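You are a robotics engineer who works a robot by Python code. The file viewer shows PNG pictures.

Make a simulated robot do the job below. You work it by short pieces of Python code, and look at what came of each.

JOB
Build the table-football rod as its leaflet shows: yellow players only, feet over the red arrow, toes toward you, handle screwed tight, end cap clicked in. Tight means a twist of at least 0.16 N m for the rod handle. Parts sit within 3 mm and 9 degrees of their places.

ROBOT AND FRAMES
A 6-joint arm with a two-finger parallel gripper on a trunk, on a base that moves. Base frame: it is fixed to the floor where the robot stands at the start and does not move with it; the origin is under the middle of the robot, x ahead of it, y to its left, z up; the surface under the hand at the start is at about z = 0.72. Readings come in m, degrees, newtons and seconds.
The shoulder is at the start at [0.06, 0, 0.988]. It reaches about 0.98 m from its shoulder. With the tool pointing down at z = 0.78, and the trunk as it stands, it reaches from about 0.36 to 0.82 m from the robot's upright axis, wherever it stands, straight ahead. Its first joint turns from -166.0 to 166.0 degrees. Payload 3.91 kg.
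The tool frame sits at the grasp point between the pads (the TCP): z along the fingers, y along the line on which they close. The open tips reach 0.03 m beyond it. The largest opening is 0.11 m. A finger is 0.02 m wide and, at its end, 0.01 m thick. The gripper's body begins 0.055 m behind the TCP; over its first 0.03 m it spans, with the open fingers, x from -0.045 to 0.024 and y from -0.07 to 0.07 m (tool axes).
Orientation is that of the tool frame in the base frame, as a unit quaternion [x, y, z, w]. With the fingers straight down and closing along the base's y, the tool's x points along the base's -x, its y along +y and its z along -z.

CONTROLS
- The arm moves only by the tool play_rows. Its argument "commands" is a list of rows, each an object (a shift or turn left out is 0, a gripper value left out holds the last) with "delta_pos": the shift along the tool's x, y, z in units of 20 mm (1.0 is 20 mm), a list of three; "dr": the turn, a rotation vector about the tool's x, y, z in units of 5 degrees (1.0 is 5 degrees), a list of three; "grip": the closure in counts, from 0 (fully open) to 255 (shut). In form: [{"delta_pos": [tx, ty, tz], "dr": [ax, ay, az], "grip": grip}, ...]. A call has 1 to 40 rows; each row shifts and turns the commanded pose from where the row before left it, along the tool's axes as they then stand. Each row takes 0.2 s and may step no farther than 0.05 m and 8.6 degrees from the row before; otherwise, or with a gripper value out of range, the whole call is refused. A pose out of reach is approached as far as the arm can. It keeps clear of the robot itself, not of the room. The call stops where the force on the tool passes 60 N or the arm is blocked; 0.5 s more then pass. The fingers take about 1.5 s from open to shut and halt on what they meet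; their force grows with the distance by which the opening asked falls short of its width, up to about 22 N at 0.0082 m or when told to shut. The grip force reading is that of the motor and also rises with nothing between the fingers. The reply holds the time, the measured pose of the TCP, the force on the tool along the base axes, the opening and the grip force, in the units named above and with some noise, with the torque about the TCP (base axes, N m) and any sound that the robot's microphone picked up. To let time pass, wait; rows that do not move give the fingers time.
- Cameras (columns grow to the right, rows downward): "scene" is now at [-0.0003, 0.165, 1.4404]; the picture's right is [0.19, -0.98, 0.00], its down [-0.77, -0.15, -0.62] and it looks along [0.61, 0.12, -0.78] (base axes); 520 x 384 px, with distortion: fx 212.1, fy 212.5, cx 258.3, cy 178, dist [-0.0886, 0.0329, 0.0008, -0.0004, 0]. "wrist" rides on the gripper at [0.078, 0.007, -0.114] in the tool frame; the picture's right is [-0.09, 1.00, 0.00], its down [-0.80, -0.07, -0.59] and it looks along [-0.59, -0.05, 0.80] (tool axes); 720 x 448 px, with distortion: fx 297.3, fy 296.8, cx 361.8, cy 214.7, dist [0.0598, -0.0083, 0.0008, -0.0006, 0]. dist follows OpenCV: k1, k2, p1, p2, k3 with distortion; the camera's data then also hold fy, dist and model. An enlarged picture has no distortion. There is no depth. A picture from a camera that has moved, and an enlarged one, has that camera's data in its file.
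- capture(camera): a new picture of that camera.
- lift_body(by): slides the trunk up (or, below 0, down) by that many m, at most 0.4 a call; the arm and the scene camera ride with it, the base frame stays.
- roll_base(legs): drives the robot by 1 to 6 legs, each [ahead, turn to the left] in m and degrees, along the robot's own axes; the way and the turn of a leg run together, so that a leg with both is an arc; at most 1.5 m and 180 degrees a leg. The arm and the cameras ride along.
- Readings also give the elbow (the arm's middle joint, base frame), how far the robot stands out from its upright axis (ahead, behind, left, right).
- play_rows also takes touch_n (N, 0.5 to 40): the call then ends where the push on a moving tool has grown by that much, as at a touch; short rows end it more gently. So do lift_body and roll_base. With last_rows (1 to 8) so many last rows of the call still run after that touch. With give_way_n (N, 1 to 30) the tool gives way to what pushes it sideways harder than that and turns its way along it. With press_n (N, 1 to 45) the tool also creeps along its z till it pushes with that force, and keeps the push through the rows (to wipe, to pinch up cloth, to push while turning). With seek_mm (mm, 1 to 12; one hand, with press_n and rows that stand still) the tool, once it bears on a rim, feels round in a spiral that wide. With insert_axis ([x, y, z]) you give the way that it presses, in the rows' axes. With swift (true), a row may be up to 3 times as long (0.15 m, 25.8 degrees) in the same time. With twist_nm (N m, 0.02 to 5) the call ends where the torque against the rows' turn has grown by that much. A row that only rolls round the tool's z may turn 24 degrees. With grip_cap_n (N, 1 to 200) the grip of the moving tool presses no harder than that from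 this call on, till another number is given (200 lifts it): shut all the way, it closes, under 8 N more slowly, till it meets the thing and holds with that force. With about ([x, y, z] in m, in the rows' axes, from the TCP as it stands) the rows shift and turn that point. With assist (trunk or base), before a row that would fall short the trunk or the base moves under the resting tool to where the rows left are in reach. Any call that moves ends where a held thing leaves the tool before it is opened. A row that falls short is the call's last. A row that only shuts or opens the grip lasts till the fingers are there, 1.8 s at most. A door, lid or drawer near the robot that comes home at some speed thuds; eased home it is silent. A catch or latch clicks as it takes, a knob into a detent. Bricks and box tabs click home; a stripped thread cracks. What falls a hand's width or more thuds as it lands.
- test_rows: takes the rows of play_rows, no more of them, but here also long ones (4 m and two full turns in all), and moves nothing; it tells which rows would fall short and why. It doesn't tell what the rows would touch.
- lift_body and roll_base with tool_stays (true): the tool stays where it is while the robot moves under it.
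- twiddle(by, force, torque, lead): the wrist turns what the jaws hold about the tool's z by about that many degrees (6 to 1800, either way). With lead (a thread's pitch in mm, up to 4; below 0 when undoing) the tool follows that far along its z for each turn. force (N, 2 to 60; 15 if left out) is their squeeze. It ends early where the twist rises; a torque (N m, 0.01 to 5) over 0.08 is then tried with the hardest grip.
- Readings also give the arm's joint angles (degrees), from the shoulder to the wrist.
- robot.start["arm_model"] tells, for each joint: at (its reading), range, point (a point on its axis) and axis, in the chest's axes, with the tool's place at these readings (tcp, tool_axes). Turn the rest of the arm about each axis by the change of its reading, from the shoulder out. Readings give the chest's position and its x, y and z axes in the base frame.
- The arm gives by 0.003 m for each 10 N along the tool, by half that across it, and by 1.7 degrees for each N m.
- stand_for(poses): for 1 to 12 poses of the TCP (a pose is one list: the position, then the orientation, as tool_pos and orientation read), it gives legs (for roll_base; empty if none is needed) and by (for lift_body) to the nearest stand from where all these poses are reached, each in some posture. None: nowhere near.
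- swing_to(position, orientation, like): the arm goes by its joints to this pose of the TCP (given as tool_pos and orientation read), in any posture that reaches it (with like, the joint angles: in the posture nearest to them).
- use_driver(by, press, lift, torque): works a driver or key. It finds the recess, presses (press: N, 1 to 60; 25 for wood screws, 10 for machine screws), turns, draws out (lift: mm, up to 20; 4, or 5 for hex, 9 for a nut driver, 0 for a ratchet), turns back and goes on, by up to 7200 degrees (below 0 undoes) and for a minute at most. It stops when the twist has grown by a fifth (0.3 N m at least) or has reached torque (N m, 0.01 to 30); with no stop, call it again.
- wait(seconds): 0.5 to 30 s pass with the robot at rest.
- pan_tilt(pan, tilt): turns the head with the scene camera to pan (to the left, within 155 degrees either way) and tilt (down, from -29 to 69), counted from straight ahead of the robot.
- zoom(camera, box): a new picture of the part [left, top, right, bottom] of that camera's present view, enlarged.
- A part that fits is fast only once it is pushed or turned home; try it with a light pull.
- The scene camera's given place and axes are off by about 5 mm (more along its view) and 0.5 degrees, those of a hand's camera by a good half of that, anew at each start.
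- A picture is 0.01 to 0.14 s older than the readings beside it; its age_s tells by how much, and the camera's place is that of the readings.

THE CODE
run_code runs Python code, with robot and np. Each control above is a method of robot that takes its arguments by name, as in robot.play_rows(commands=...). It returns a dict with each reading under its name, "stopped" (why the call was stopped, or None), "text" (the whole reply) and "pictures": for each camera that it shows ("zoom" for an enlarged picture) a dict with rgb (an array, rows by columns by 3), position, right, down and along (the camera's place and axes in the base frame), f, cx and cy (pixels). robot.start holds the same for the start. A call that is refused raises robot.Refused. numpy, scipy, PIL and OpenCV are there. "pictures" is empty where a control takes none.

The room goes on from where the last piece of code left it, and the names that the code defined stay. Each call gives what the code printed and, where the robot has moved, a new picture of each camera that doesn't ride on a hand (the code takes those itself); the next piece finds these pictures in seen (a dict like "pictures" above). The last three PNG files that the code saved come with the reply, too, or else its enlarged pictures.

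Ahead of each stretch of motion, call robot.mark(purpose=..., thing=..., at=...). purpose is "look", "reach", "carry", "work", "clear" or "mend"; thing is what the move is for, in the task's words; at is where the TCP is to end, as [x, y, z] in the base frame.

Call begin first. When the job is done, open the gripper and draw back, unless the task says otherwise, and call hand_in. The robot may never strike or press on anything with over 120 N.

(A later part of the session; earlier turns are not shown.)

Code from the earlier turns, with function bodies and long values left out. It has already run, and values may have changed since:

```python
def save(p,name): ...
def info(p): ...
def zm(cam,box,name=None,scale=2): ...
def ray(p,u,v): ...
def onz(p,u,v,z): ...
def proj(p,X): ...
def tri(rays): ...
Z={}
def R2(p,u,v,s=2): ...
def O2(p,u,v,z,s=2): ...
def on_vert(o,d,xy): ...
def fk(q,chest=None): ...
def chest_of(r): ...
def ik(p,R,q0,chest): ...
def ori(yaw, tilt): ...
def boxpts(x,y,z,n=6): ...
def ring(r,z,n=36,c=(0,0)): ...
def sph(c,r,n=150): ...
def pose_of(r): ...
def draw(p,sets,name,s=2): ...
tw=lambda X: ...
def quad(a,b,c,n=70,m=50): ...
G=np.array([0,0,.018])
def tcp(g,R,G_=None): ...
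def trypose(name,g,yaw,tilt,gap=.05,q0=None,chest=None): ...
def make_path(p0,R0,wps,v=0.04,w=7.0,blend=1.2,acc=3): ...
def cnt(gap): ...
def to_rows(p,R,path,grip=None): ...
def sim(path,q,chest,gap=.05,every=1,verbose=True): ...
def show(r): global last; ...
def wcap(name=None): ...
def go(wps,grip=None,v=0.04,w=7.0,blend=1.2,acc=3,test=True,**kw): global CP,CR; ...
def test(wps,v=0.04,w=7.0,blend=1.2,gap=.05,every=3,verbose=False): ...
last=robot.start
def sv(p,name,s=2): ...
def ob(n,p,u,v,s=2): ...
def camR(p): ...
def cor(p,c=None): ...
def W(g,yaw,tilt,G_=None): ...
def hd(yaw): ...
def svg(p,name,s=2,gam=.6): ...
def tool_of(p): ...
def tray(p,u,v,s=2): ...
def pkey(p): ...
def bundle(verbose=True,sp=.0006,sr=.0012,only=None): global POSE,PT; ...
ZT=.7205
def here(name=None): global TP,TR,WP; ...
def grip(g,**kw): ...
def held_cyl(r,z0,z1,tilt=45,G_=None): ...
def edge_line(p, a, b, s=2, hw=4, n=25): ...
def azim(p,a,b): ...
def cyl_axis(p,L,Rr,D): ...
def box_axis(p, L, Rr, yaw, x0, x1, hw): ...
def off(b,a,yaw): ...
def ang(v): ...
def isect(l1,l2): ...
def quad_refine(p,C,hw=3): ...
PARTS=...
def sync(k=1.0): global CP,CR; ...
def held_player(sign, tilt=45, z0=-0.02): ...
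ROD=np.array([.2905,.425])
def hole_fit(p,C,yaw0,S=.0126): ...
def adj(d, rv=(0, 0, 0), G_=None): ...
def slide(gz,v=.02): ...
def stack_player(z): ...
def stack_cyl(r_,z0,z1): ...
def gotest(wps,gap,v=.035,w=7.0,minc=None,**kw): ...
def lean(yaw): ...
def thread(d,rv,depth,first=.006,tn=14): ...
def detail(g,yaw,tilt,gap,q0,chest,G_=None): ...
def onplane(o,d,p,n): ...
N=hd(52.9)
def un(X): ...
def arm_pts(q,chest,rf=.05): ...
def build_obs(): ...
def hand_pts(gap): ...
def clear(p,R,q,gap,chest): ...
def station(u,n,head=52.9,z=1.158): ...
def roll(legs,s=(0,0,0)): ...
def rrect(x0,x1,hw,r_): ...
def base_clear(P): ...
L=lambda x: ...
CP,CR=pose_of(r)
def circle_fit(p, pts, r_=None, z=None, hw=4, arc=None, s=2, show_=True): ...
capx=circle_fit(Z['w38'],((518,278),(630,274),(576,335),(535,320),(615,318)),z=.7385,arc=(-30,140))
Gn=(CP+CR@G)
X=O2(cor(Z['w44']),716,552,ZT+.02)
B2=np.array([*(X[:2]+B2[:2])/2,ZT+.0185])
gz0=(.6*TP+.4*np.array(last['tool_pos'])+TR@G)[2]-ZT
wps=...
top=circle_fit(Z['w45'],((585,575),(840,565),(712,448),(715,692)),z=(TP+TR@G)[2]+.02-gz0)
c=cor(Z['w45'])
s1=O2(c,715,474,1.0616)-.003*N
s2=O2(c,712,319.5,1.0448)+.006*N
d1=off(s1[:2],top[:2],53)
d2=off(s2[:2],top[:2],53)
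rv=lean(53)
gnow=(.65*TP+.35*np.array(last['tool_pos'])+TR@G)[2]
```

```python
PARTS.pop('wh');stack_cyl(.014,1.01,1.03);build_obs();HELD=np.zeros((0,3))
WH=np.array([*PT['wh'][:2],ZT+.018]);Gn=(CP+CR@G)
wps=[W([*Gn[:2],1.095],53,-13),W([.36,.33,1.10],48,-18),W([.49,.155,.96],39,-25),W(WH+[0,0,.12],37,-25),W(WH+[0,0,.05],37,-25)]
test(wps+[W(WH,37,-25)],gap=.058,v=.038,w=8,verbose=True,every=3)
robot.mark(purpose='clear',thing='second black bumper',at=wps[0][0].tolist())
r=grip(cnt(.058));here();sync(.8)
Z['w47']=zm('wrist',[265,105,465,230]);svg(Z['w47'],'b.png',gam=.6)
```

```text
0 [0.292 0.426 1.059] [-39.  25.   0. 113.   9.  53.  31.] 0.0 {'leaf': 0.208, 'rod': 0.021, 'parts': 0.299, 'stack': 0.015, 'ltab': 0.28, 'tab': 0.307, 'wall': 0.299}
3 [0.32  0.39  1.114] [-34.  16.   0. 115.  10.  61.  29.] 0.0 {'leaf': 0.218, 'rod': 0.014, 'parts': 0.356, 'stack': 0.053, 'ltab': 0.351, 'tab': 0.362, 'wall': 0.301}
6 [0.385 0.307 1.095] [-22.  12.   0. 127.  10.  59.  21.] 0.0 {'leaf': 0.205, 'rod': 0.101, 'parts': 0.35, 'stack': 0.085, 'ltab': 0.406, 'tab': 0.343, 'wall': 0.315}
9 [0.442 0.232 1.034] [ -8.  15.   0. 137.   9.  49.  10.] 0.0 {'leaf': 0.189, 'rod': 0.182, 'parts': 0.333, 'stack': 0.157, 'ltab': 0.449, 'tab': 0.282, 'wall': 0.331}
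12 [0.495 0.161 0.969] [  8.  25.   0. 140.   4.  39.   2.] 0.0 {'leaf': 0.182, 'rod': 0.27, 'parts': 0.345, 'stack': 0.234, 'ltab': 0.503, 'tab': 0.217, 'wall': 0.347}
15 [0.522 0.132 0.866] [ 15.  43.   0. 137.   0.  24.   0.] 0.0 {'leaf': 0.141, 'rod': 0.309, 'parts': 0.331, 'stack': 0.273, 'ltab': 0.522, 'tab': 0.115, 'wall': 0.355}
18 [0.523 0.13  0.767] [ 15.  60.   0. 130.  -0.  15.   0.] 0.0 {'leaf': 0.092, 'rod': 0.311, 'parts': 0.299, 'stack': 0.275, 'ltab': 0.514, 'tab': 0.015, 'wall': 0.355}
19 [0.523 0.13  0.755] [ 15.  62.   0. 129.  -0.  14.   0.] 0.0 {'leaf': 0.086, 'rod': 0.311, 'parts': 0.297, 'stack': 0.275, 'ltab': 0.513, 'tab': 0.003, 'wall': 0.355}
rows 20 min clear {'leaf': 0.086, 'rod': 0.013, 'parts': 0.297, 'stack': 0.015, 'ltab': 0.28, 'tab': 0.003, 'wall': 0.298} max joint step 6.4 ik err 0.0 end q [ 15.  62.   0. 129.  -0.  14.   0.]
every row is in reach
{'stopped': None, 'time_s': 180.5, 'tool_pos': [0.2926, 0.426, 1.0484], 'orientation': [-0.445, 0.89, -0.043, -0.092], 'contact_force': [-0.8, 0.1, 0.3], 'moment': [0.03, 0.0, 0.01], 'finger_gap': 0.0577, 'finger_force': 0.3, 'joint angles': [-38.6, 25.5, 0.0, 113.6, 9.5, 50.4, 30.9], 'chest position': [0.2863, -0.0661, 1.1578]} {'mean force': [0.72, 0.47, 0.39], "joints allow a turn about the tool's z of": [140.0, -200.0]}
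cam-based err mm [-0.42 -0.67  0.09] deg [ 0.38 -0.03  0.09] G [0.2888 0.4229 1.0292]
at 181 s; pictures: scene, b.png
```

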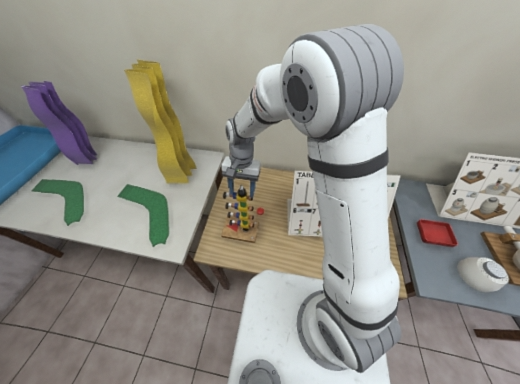

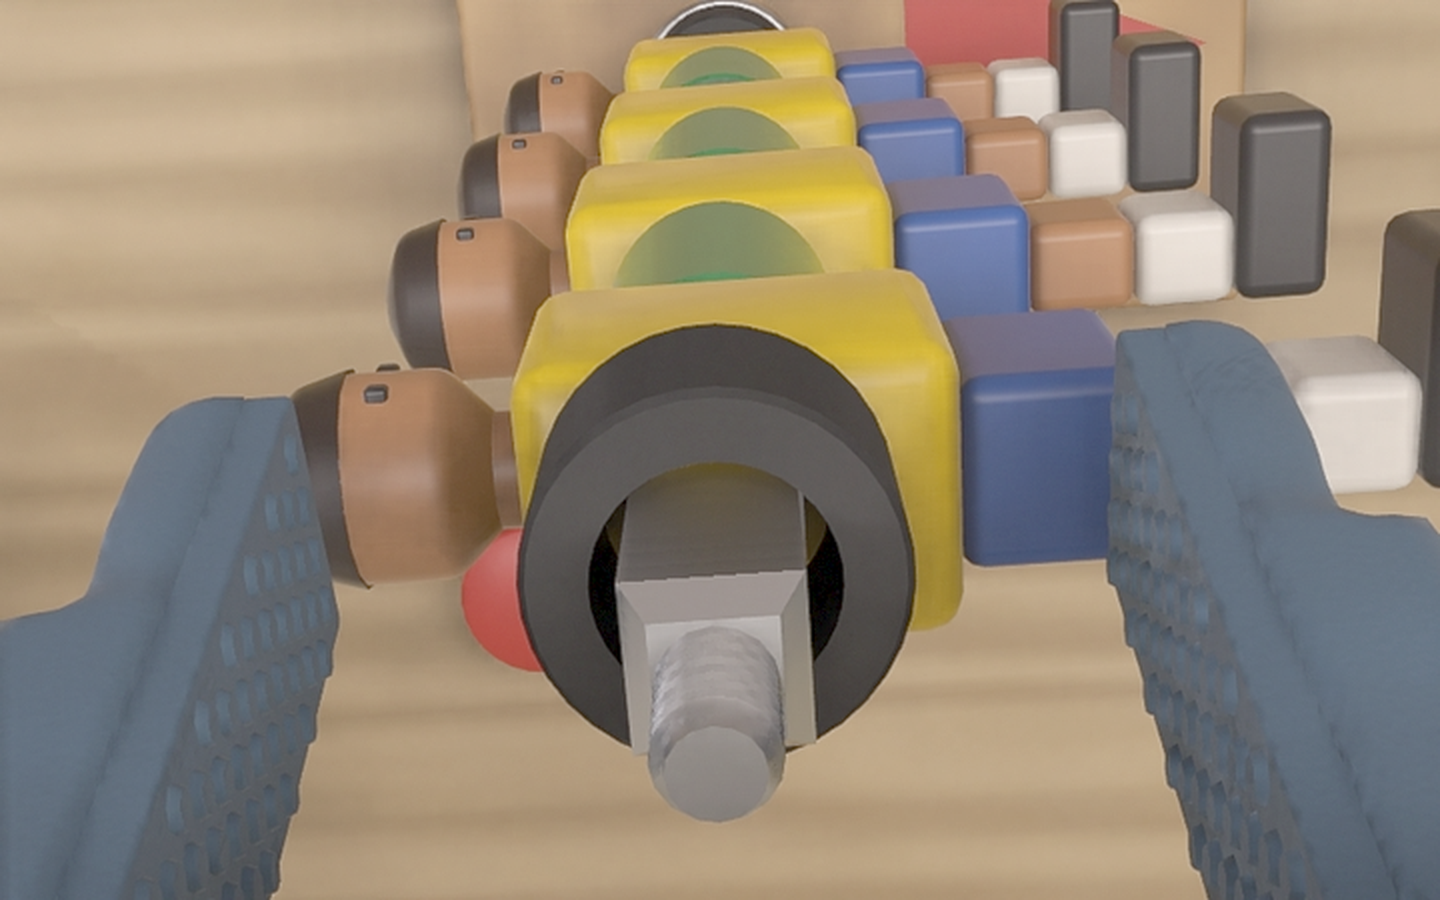

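```python
circle_fit(Z['w47'],((589,587),(843,578),(716,462)),r_=.00895,arc=(170,300))
robot.mark(purpose='reach',thing='white ring',at=W(WH,37,-25)[0].tolist())
r=gotest(wps,.058,v=.038,w=8,minc=.008)
W48=here()
Z['w48']=zm('wrist',[235,100,495,262]);svg(Z['w48'],'a.png',gam=1)
```

```text
circle [0.2894 0.4243 1.0306] res mm 0.016
rows 19 min clear {'leaf': 0.111, 'rod': 0.013, 'parts': 0.299, 'stack': 0.015, 'ltab': 0.281, 'tab': 0.053, 'wall': 0.298} max joint step 6.3 ik err 0.0 end q [ 15.  54.   0. 133.  -0.  18.   0.]
every row is in reach
{'stopped': None, 'time_s': 184.9, 'tool_pos': [0.5257, 0.1279, 0.8067], 'orientation': [-0.309, 0.926, -0.07, -0.207], 'contact_force': [-0.6, -0.5, -0.8], 'moment': [0.0, 0.02, -0.01], 'finger_gap': 0.0577, 'finger_force': 0.0, 'joint angles': [15.8, 54.0, 0.0, 133.2, -1.2, 18.1, 0.6], 'chest position': [0.2864, -0.0662, 1.1578]} {"joints allow a turn about the tool's z of": [170.0, -170.0]}
rows 19 err mm [ 2.4 -2.4  1.9] deg [-0.22  0.13 -0.07]
cam-based err mm [ 2.24 -0.92 -0.65] deg [-0.19 -0.03 -0.09] G [0.5195 0.1247 0.7879]
at 185 s; pictures: scene, a.png
```

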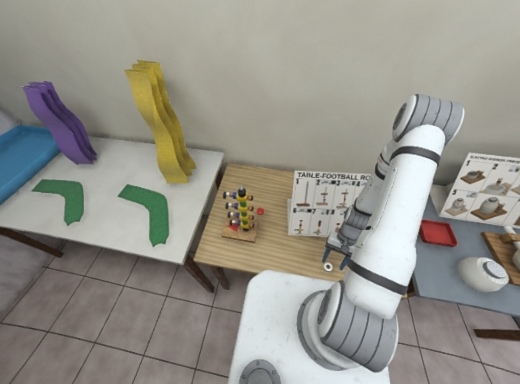

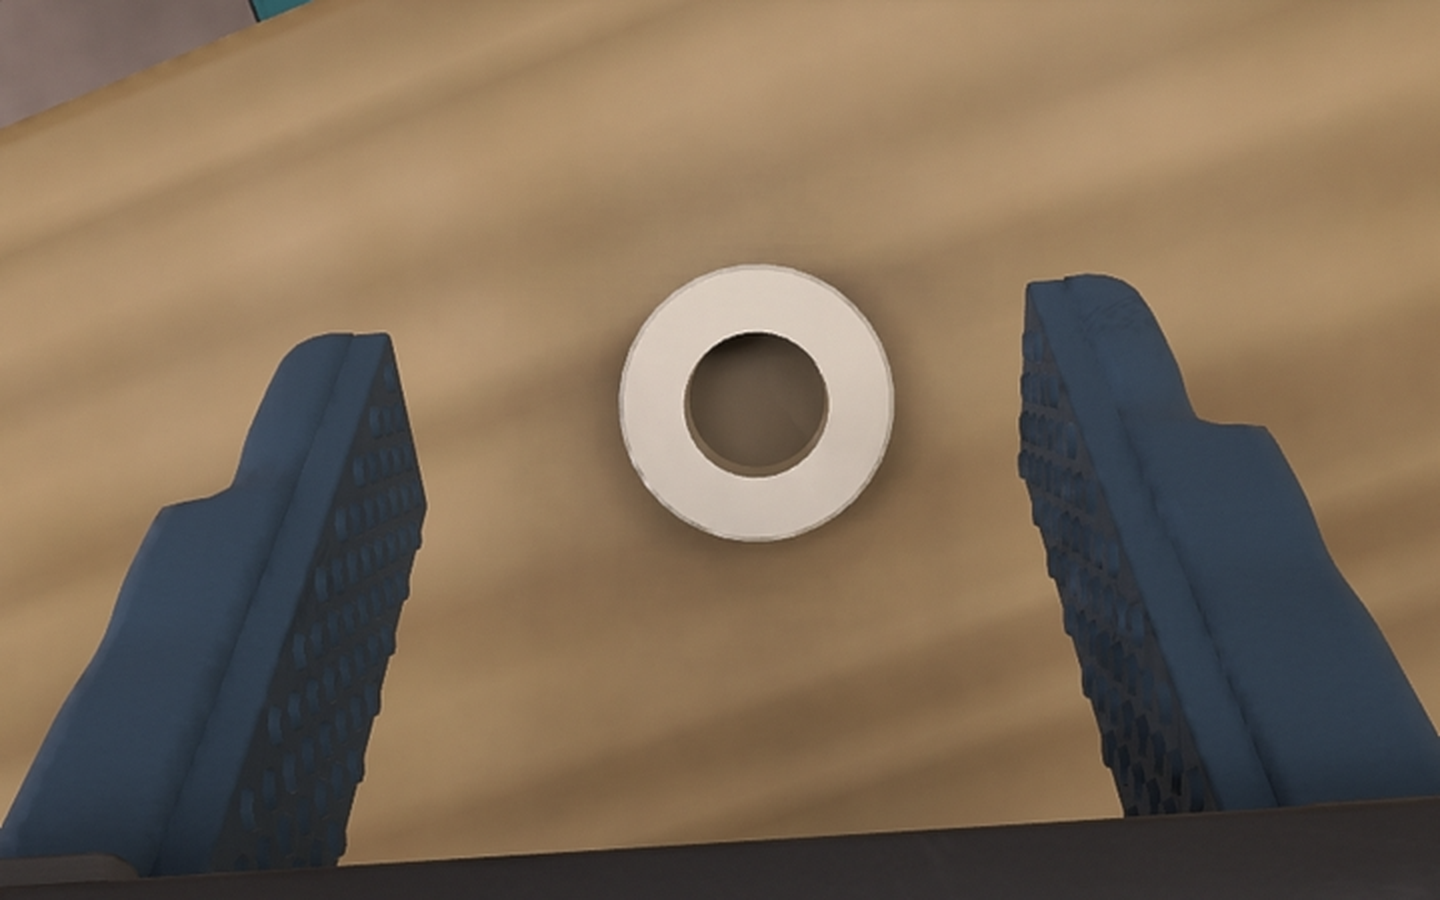

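```python
X=circle_fit(Z['w48'],((684,406),(829,402),(755,331),(758,478)),z=ZT+.013)
WH=np.array([*(.7*X[:2]+.3*WH[:2]),ZT+.018])-.001*hd(37);sync(.7)
r=gotest([W(WH,37,-25)],.058,v=.015,minc=0)
W49=here()
Z['w49']=zm('wrist',[235,100,495,262]);svg(Z['w49'],'a.png',gam=1)
Z['s49']=zm('scene',[295,228,381,292],'c.png')
```

```text
circle [0.5163 0.127  0.0089] res mm 0.02
rows 6 min clear {'leaf': 0.086, 'rod': 0.31, 'parts': 0.296, 'stack': 0.274, 'ltab': 0.512, 'tab': 0.003, 'wall': 0.355} max joint step 2.1 ik err 0.0 end q [ 15.  62.   0. 129.  -0.  14.   0.]
every row is in reach
{'stopped': None, 'time_s': 186.4, 'tool_pos': [0.5216, 0.1295, 0.755], 'orientation': [-0.309, 0.926, -0.07, -0.207], 'contact_force': [0.2, -0.4, -0.1], 'moment': [-0.04, 0.02, -0.03], 'finger_gap': 0.0577, 'finger_force': 0.1, 'joint angles': [15.1, 62.3, 0.0, 129.2, -0.3, 13.7, 0.4], 'chest position': [0.2864, -0.0661, 1.1578]} {"joints allow a turn about the tool's z of": [170.0, -170.0]}
rows 6 err mm [-0.2 -1.1  0.2] deg [-0.22  0.13 -0.07]
cam-based err mm [-1.07 -0.72 -0.56] deg [-0.25 -0.    0.  ] G [0.5147 0.1252 0.738 ]
at 186 s; pictures: scene, a.png, c.png
```

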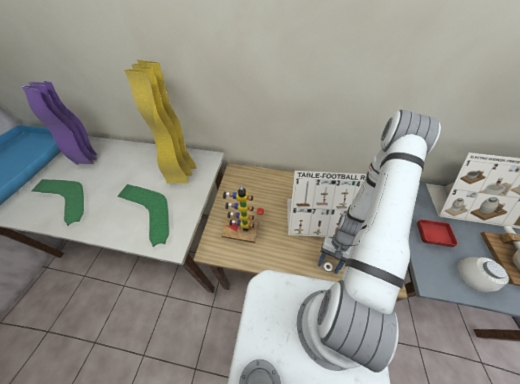

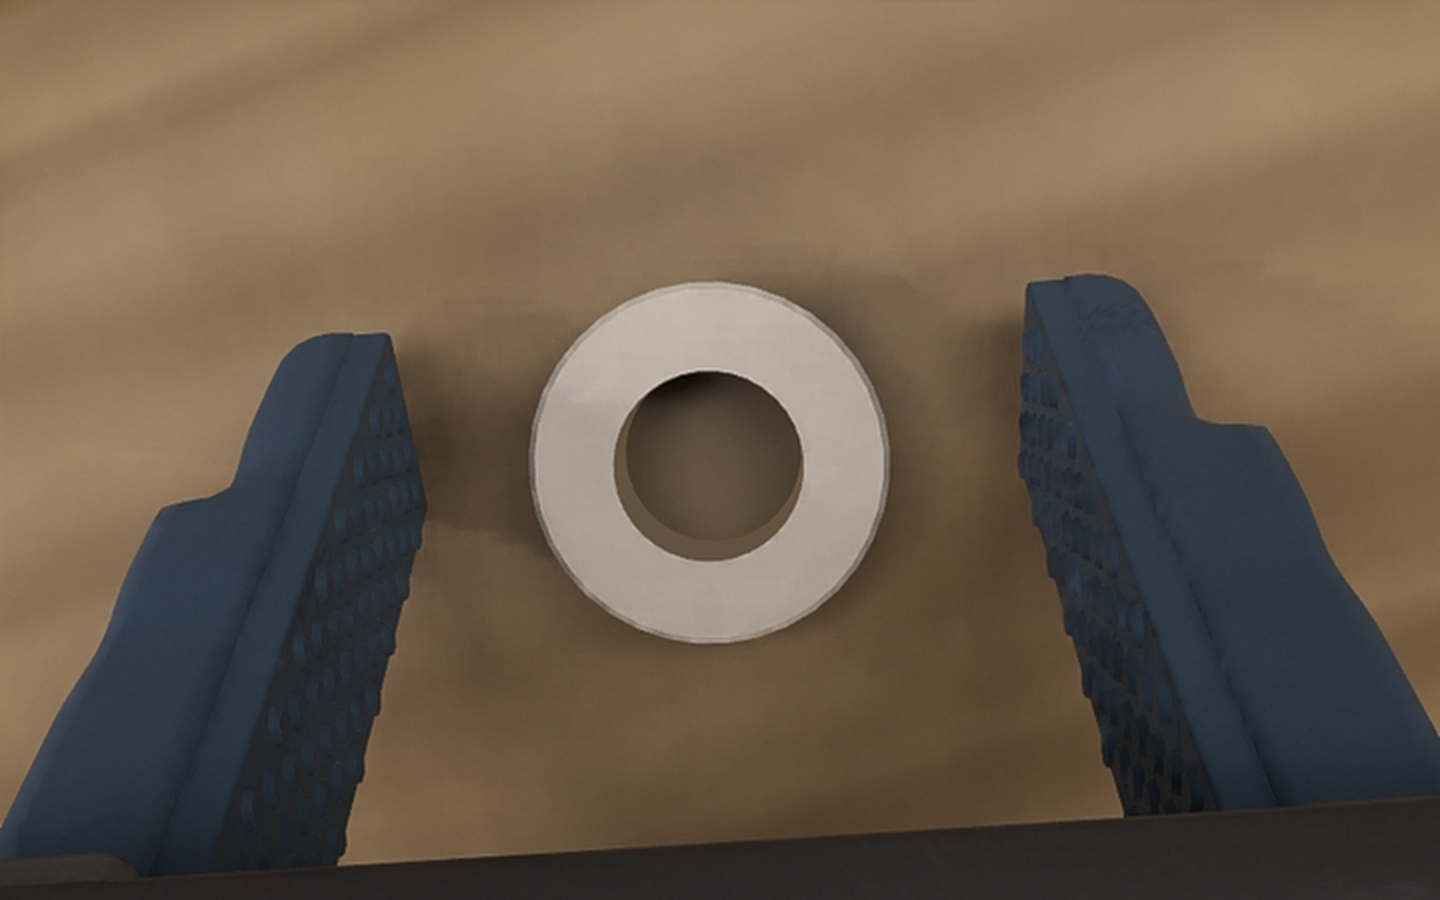

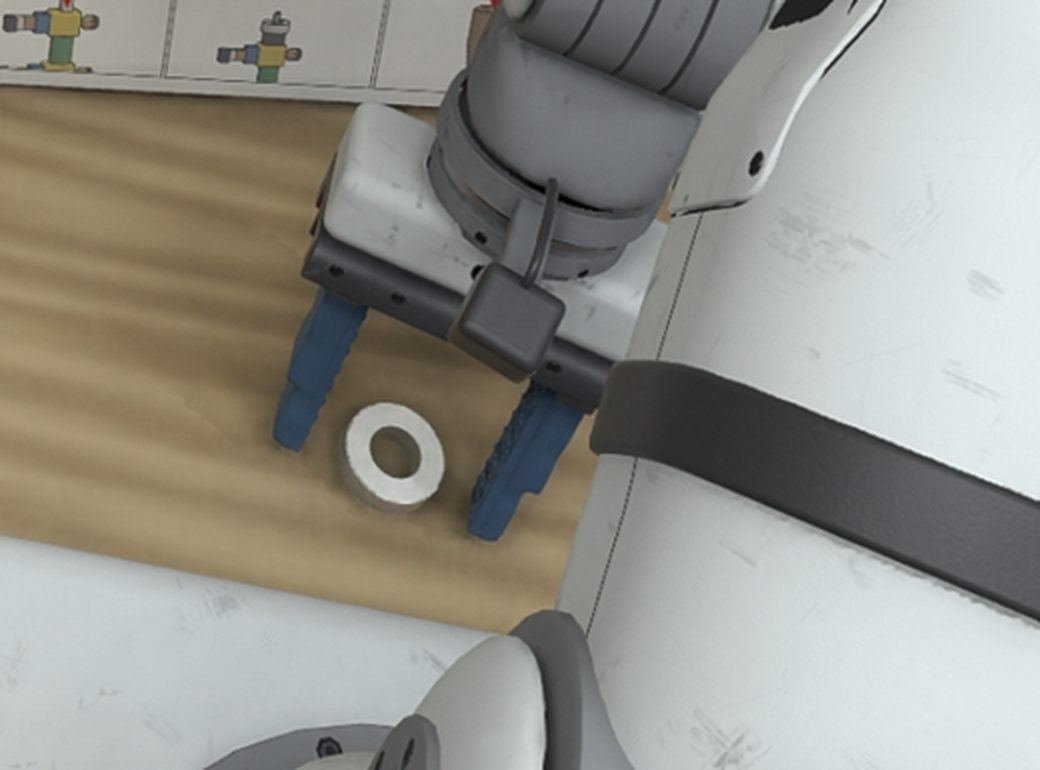

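```python
grip(255);here();Rg=TR.copy();gz0=(.6*TP+.4*np.array(last['tool_pos'])+TR@G)[2]-ZT;print(gz0)
assert .030<last['finger_gap']<.037
HELD=held_cyl(.017,-.018,-.004,tilt=-25);sync(.5)
Rr=np.r_[ROD,0]-.002*N
wps=[W(WH+[0,0,.1],37,-25),W([.46,.20,1.01],42,-25),W([.325,.38,1.11],51,-25),W(Rr+[0,0,1.104],53,-25),W(Rr+[0,0,1.088],53,-25)]
robot.mark(purpose='carry',thing='white ring',at=W(Rr+[0,0,1.049],53,-25)[0].tolist())
r=gotest(wps,.033,v=.04)
W50=here()
Z['w50']=zm('wrist',[265,120,465,245]);svg(Z['w50'],'a.png',gam=1)
Z['s50']=zm('scene',[200,145,286,209],'c.png')
```

```text
{'stopped': None, 'time_s': 187.4, 'tool_pos': [0.5217, 0.1297, 0.7546], 'orientation': [-0.309, 0.925, -0.071, -0.207], 'contact_force': [-0.5, -0.3, -0.2], 'moment': [-0.01, 0.01, 0.01], 'finger_gap': 0.0324, 'finger_force': 21.4, 'joint angles': [15.0, 62.4, 0.0, 129.1, -0.3, 13.8, 0.5], 'chest position': [0.2864, -0.0661, 1.1578]} {'mean force': [0.18, -0.04, -0.05], "joints allow a turn about the tool's z of": [170.0, -170.0]}
cam-based err mm [-0.87 -0.47 -0.86] deg [-0.27 -0.01 -0.  ] G [0.5149 0.1254 0.7377]
0.017417047867885893
rows 18 min clear {'leaf': 0.092, 'rod': 0.002, 'parts': 0.298, 'stack': 0.04, 'ltab': 0.325, 'tab': 0.012, 'wall': 0.252} max joint step 6.5 ik err 0.0 end q [-35.  26.   0. 104.  15.  71.  27.]
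every row is in reach
{'stopped': None, 'time_s': 191.5, 'tool_pos': [0.2916, 0.4282, 1.1039], 'orientation': [-0.436, 0.874, -0.096, -0.194], 'contact_force': [-0.3, 1.0, -0.1], 'moment': [0.02, -0.01, 0.0], 'finger_gap': 0.0323, 'finger_force': 21.9, 'joint angles': [-35.5, 26.0, 0.0, 104.4, 14.8, 71.2, 27.2], 'chest position': [0.2864, -0.066, 1.1578]} {"joints allow a turn about the tool's z of": [140.0, -200.0]}
rows 18 err mm [-2.3 -1.3 -0.4] deg [0.05 0.06 0.01]
cam-based err mm [-0.41 -1.8   0.  ] deg [ 0.09 -0.05 -0.05] G [0.2889 0.4216 1.088 ]
at 191 s; pictures: scene, a.png, c.png
```

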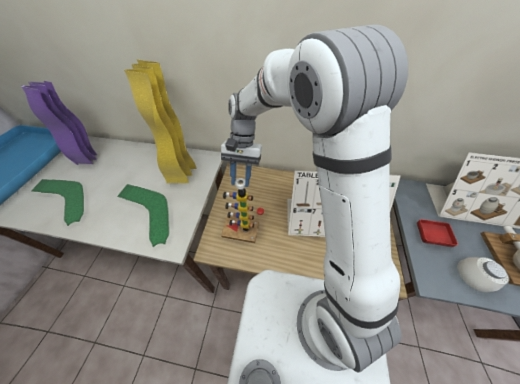

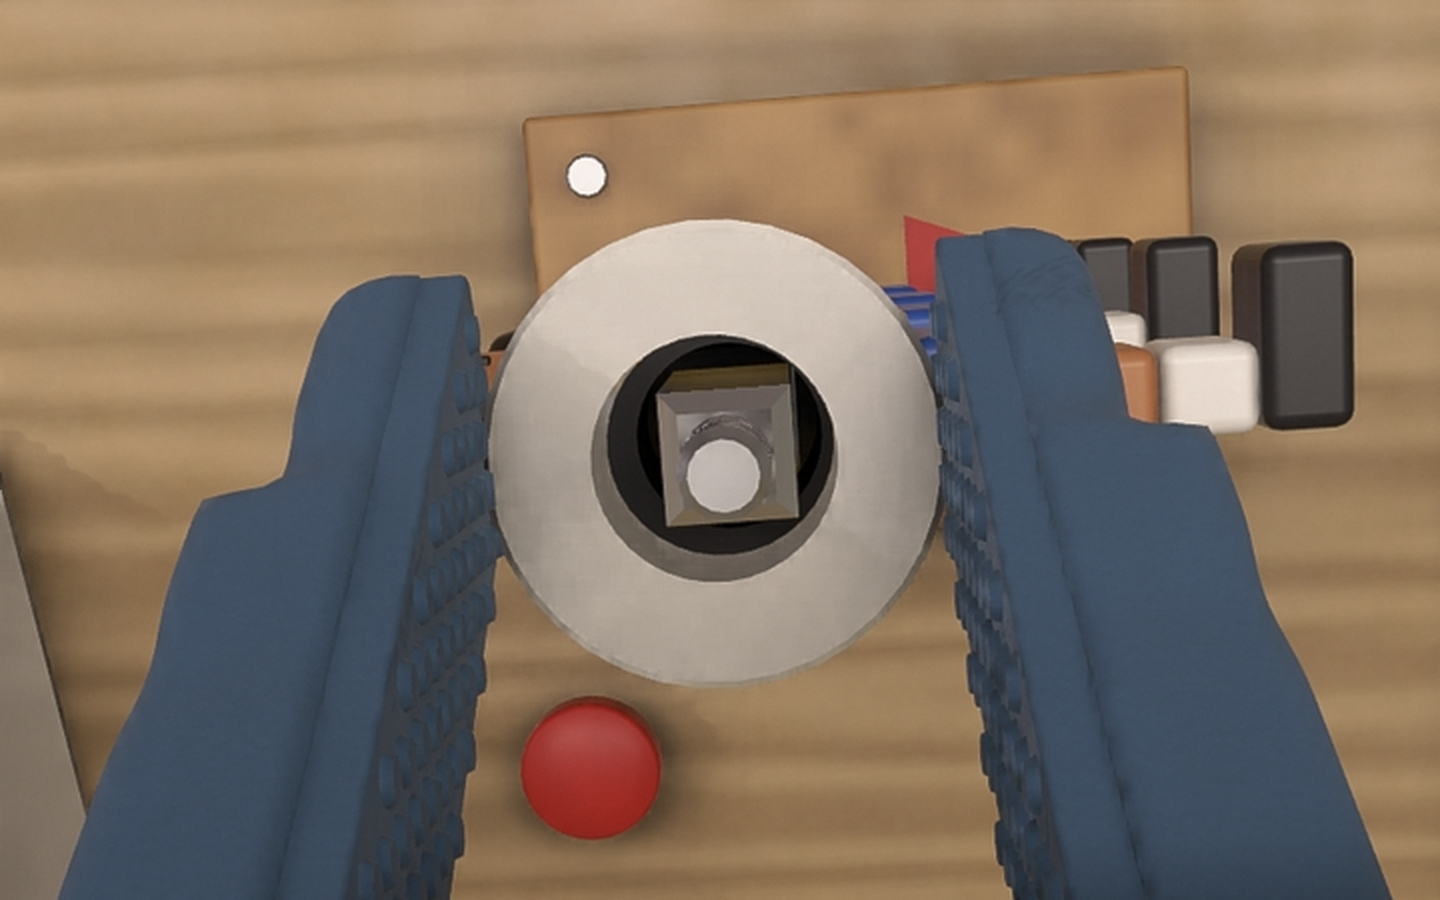

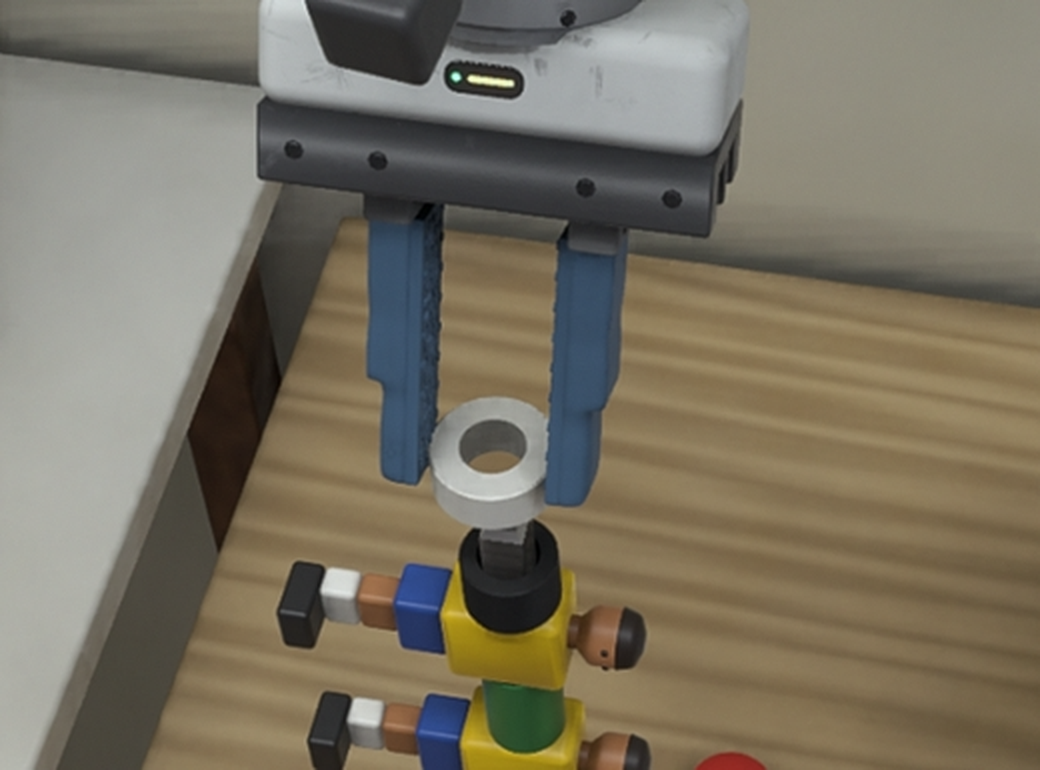

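```python
top=circle_fit(Z['w50'],((593,460),(838,455),(714,334),(717,581)),z=(TP+TR@G)[2]+.013-gz0);c=cor(Z['w50'])
s1=O2(c,723.5,475,1.0616);d=off(s1[:2],top[:2],53);rv=lean(53)
capx2=circle_fit(Z['w50'],((521,770),(661,768),(592,839),(545,820)),z=.7385,arc=(-30,140));print(capx2[:2]-s1[:2],capx[:2]-ROD)
gnow=(.65*TP+.35*np.array(last['tool_pos'])+TR@G)[2]
r=thread(d,rv*.7,gnow-(1.0306+gz0+.0003),tn=10)
Z['w51']=zm('wrist',[265,120,465,245]);svg(Z['w51'],'a.png',gam=1)
Z['s51']=zm('scene',[200,160,286,224],'c.png')
```

```text
circle [0.2894 0.4225 0.009 ] res mm 0.015
offset fwd 3.52 left -0.05 mm
part lean fwd,left deg -0.25 -0.23 tool yaw 52.94991890175294
circle [0.3919 0.4795 0.0167] res mm 0.032
[0.1004 0.0542] [0.0999 0.0537]
{'stopped': None, 'time_s': 193.8, 'tool_pos': [0.2954, 0.4321, 1.0646], 'orientation': [-0.435, 0.874, -0.098, -0.194], 'contact_force': [-0.7, -1.8, 0.3], 'moment': [-0.07, -0.02, 0.01], 'finger_gap': 0.0323, 'finger_force': 21.8, 'joint angles': [-35.2, 29.9, 0.0, 105.0, 15.0, 67.1, 25.8], 'chest position': [0.2863, -0.0663, 1.1578]} {"joints allow a turn about the tool's z of": [140.0, -190.0]}
rows 9 err mm [-0.6 -0.2 -0.2] deg [ 0.07 -0.03 -0.05]
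cam-based err mm [-0.49 -0.78  0.69] deg [-0.07 -0.1  -0.08] G [0.291  0.4254 1.0492]
at 194 s; pictures: scene, a.png, c.png
```

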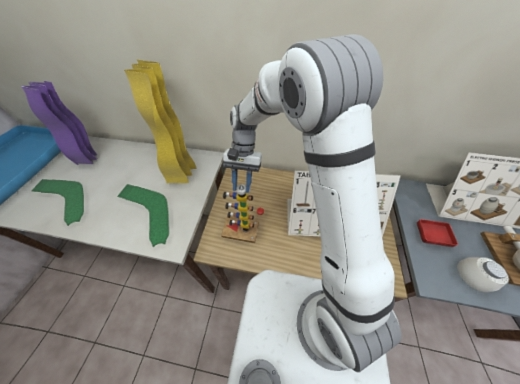

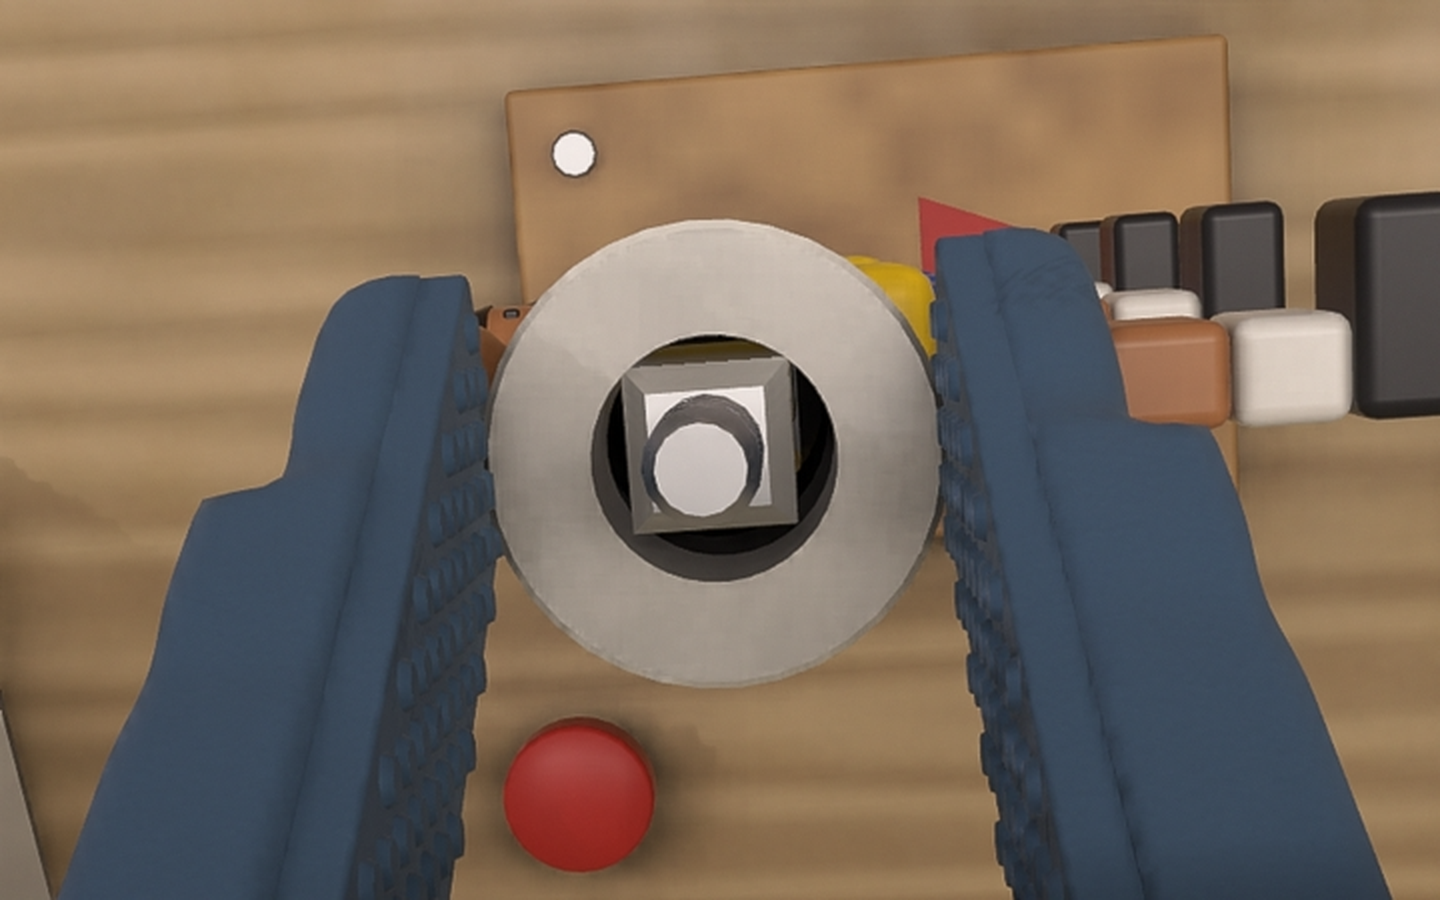

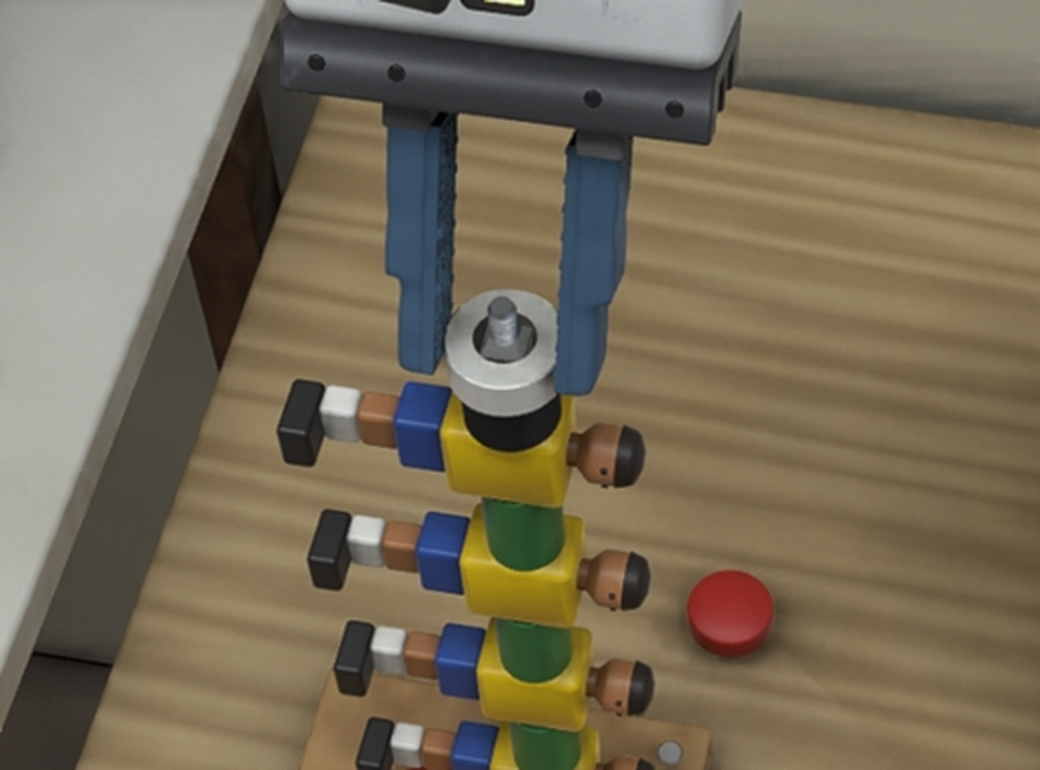

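```python
PARTS.pop('handle');stack_cyl(.017,1.03,1.044);build_obs();HELD=np.zeros((0,3))
HN=np.array([*PT['handle'][:2],.773]);Gn=(CP+CR@G)
wps=[W([*Gn[:2],1.10],53,-23),W([.42,.415,1.125],51,-17),W([.82,.36,1.075],40,-2),W(HN-.02*N+[0,0,.24],35,0),W(HN-.012*N+[0,0,.14],35,0),W(HN-.005*N+[0,0,.062],35,0)]
test(wps+[W(HN,35,0)],gap=.055,v=.04,verbose=True,every=3)
robot.mark(purpose='clear',thing='white ring',at=wps[0][0].tolist())
r=grip(cnt(.055));here();sync(.8)
Z['w52']=zm('wrist',[265,120,465,245]);svg(Z['w52'],'b.png',gam=1)
robot.mark(purpose='reach',thing='handle',at=W(HN,35,0)[0].tolist())
r=gotest(wps,.055,v=.04,minc=.008)
W53=here()
Z['w53']=zm('wrist',[235,55,495,217]);svg(Z['w53'],'a.png',gam=.7)
Z['s53']=zm('scene',[200,165,296,237],'c.png')
```

```text
0 [0.296 0.432 1.078] [-35.  29.   0. 105.  15.  68.  26.] 0.0 {'leaf': 0.208, 'rod': 0.019, 'parts': 0.317, 'stack': 0.011, 'ltab': 0.296, 'tab': 0.326, 'wall': 0.249}
3 [0.362 0.425 1.13 ] [-29.  22.   0. 104.  10.  71.  24.] 0.0 {'leaf': 0.184, 'rod': 0.044, 'parts': 0.362, 'stack': 0.061, 'ltab': 0.371, 'tab': 0.378, 'wall': 0.231}
6 [0.479 0.411 1.135] [-16.  22.   0. 103.   5.  69.  16.] 0.0 {'leaf': 0.135, 'rod': 0.147, 'parts': 0.37, 'stack': 0.144, 'ltab': 0.444, 'tab': 0.383, 'wall': 0.189}
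9 [0.596 0.394 1.121] [-4. 26.  0. 99.  2. 66.  9.] 0.0 {'leaf': 0.104, 'rod': 0.261, 'parts': 0.356, 'stack': 0.239, 'ltab': 0.517, 'tab': 0.369, 'wall': 0.147}
12 [0.714 0.376 1.106] [ 7. 32.  0. 90. -0. 64.  2.] 0.0 {'leaf': 0.092, 'rod': 0.377, 'parts': 0.335, 'stack': 0.351, 'ltab': 0.598, 'tab': 0.355, 'wall': 0.106}
15 [0.829 0.358 1.086] [15. 42.  0. 76. -0. 64. -3.] 0.0 {'leaf': 0.085, 'rod': 0.454, 'parts': 0.332, 'stack': 0.462, 'ltab': 0.683, 'tab': 0.335, 'wall': 0.065}
18 [0.925 0.341 1.025] [21. 55.  0. 60. -0. 65. -4.] 0.0 {'leaf': 0.078, 'rod': 0.443, 'parts': 0.317, 'stack': 0.449, 'ltab': 0.746, 'tab': 0.274, 'wall': 0.028}
21 [0.938 0.346 0.91 ] [21. 67.  0. 56. -0. 58. -4.] 0.0 {'leaf': 0.041, 'rod': 0.417, 'parts': 0.244, 'stack': 0.415, 'ltab': 0.725, 'tab': 0.16, 'wall': 0.016}
24 [0.943 0.353 0.804] [21. 80.  0. 46. -0. 54. -4.] 0.0 {'leaf': 0.046, 'rod': 0.388, 'parts': 0.206, 'stack': 0.375, 'ltab': 0.689, 'tab': 0.054, 'wall': 0.007}
25 [0.944 0.354 0.791] [21. 81.  0. 44. -0. 54. -4.] 0.0 {'leaf': 0.043, 'rod': 0.384, 'parts': 0.204, 'stack': 0.37, 'ltab': 0.682, 'tab': 0.041, 'wall': 0.006}
rows 26 min clear {'leaf': 0.02, 'rod': 0.018, 'parts': 0.204, 'stack': 0.011, 'ltab': 0.296, 'tab': 0.041, 'wall': 0.006} max joint step 6.0 ik err 0.0 end q [21. 81.  0. 44. -0. 54. -4.]
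every row is in reach
{'stopped': None, 'time_s': 194.5, 'tool_pos': [0.2954, 0.4322, 1.0643], 'orientation': [-0.435, 0.874, -0.098, -0.194], 'contact_force': [0.3, 0.1, -0.6], 'moment': [-0.01, 0.0, 0.0], 'finger_gap': 0.0552, 'finger_force': 0.1, 'joint angles': [-35.2, 29.9, 0.0, 105.1, 15.1, 67.0, 25.8], 'chest position': [0.2863, -0.0661, 1.1578]} {'mean force': [-0.27, -0.16, 0.32], "joints allow a turn about the tool's z of": [140.0, -190.0]}
cam-based err mm [-0.48 -0.59  0.4 ] deg [-0.02 -0.11 -0.09] G [0.291  0.4256 1.0489]
rows 25 min clear {'leaf': 0.02, 'rod': 0.017, 'parts': 0.218, 'stack': 0.011, 'ltab': 0.296, 'tab': 0.102, 'wall': 0.011} max joint step 5.9 ik err 0.0 end q [21. 73.  0. 52.  0. 55. -4.]
every row is in reach
{'stopped': None, 'time_s': 200.1, 'tool_pos': [0.9414, 0.3502, 0.8548], 'orientation': [-0.3, 0.954, 0.0, 0.0], 'contact_force': [0.9, -0.5, -1.1], 'moment': [0.0, 0.0, -0.02], 'finger_gap': 0.0552, 'finger_force': 0.0, 'joint angles': [21.3, 73.2, 0.0, 51.3, 0.1, 55.4, -4.2], 'chest position': [0.2865, -0.0661, 1.1578]} {"joints allow a turn about the tool's z of": [170.0, -160.0]}
rows 25 err mm [ 0.7 -0.1  1.8] deg [ 0.    0.   -0.09]
cam-based err mm [ 1.37  0.63 -0.57] deg [ 0.03 -0.09 -0.15] G [0.9421 0.351  0.8344]
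at 200 s; pictures: scene, b.png, a.png, c.png
```

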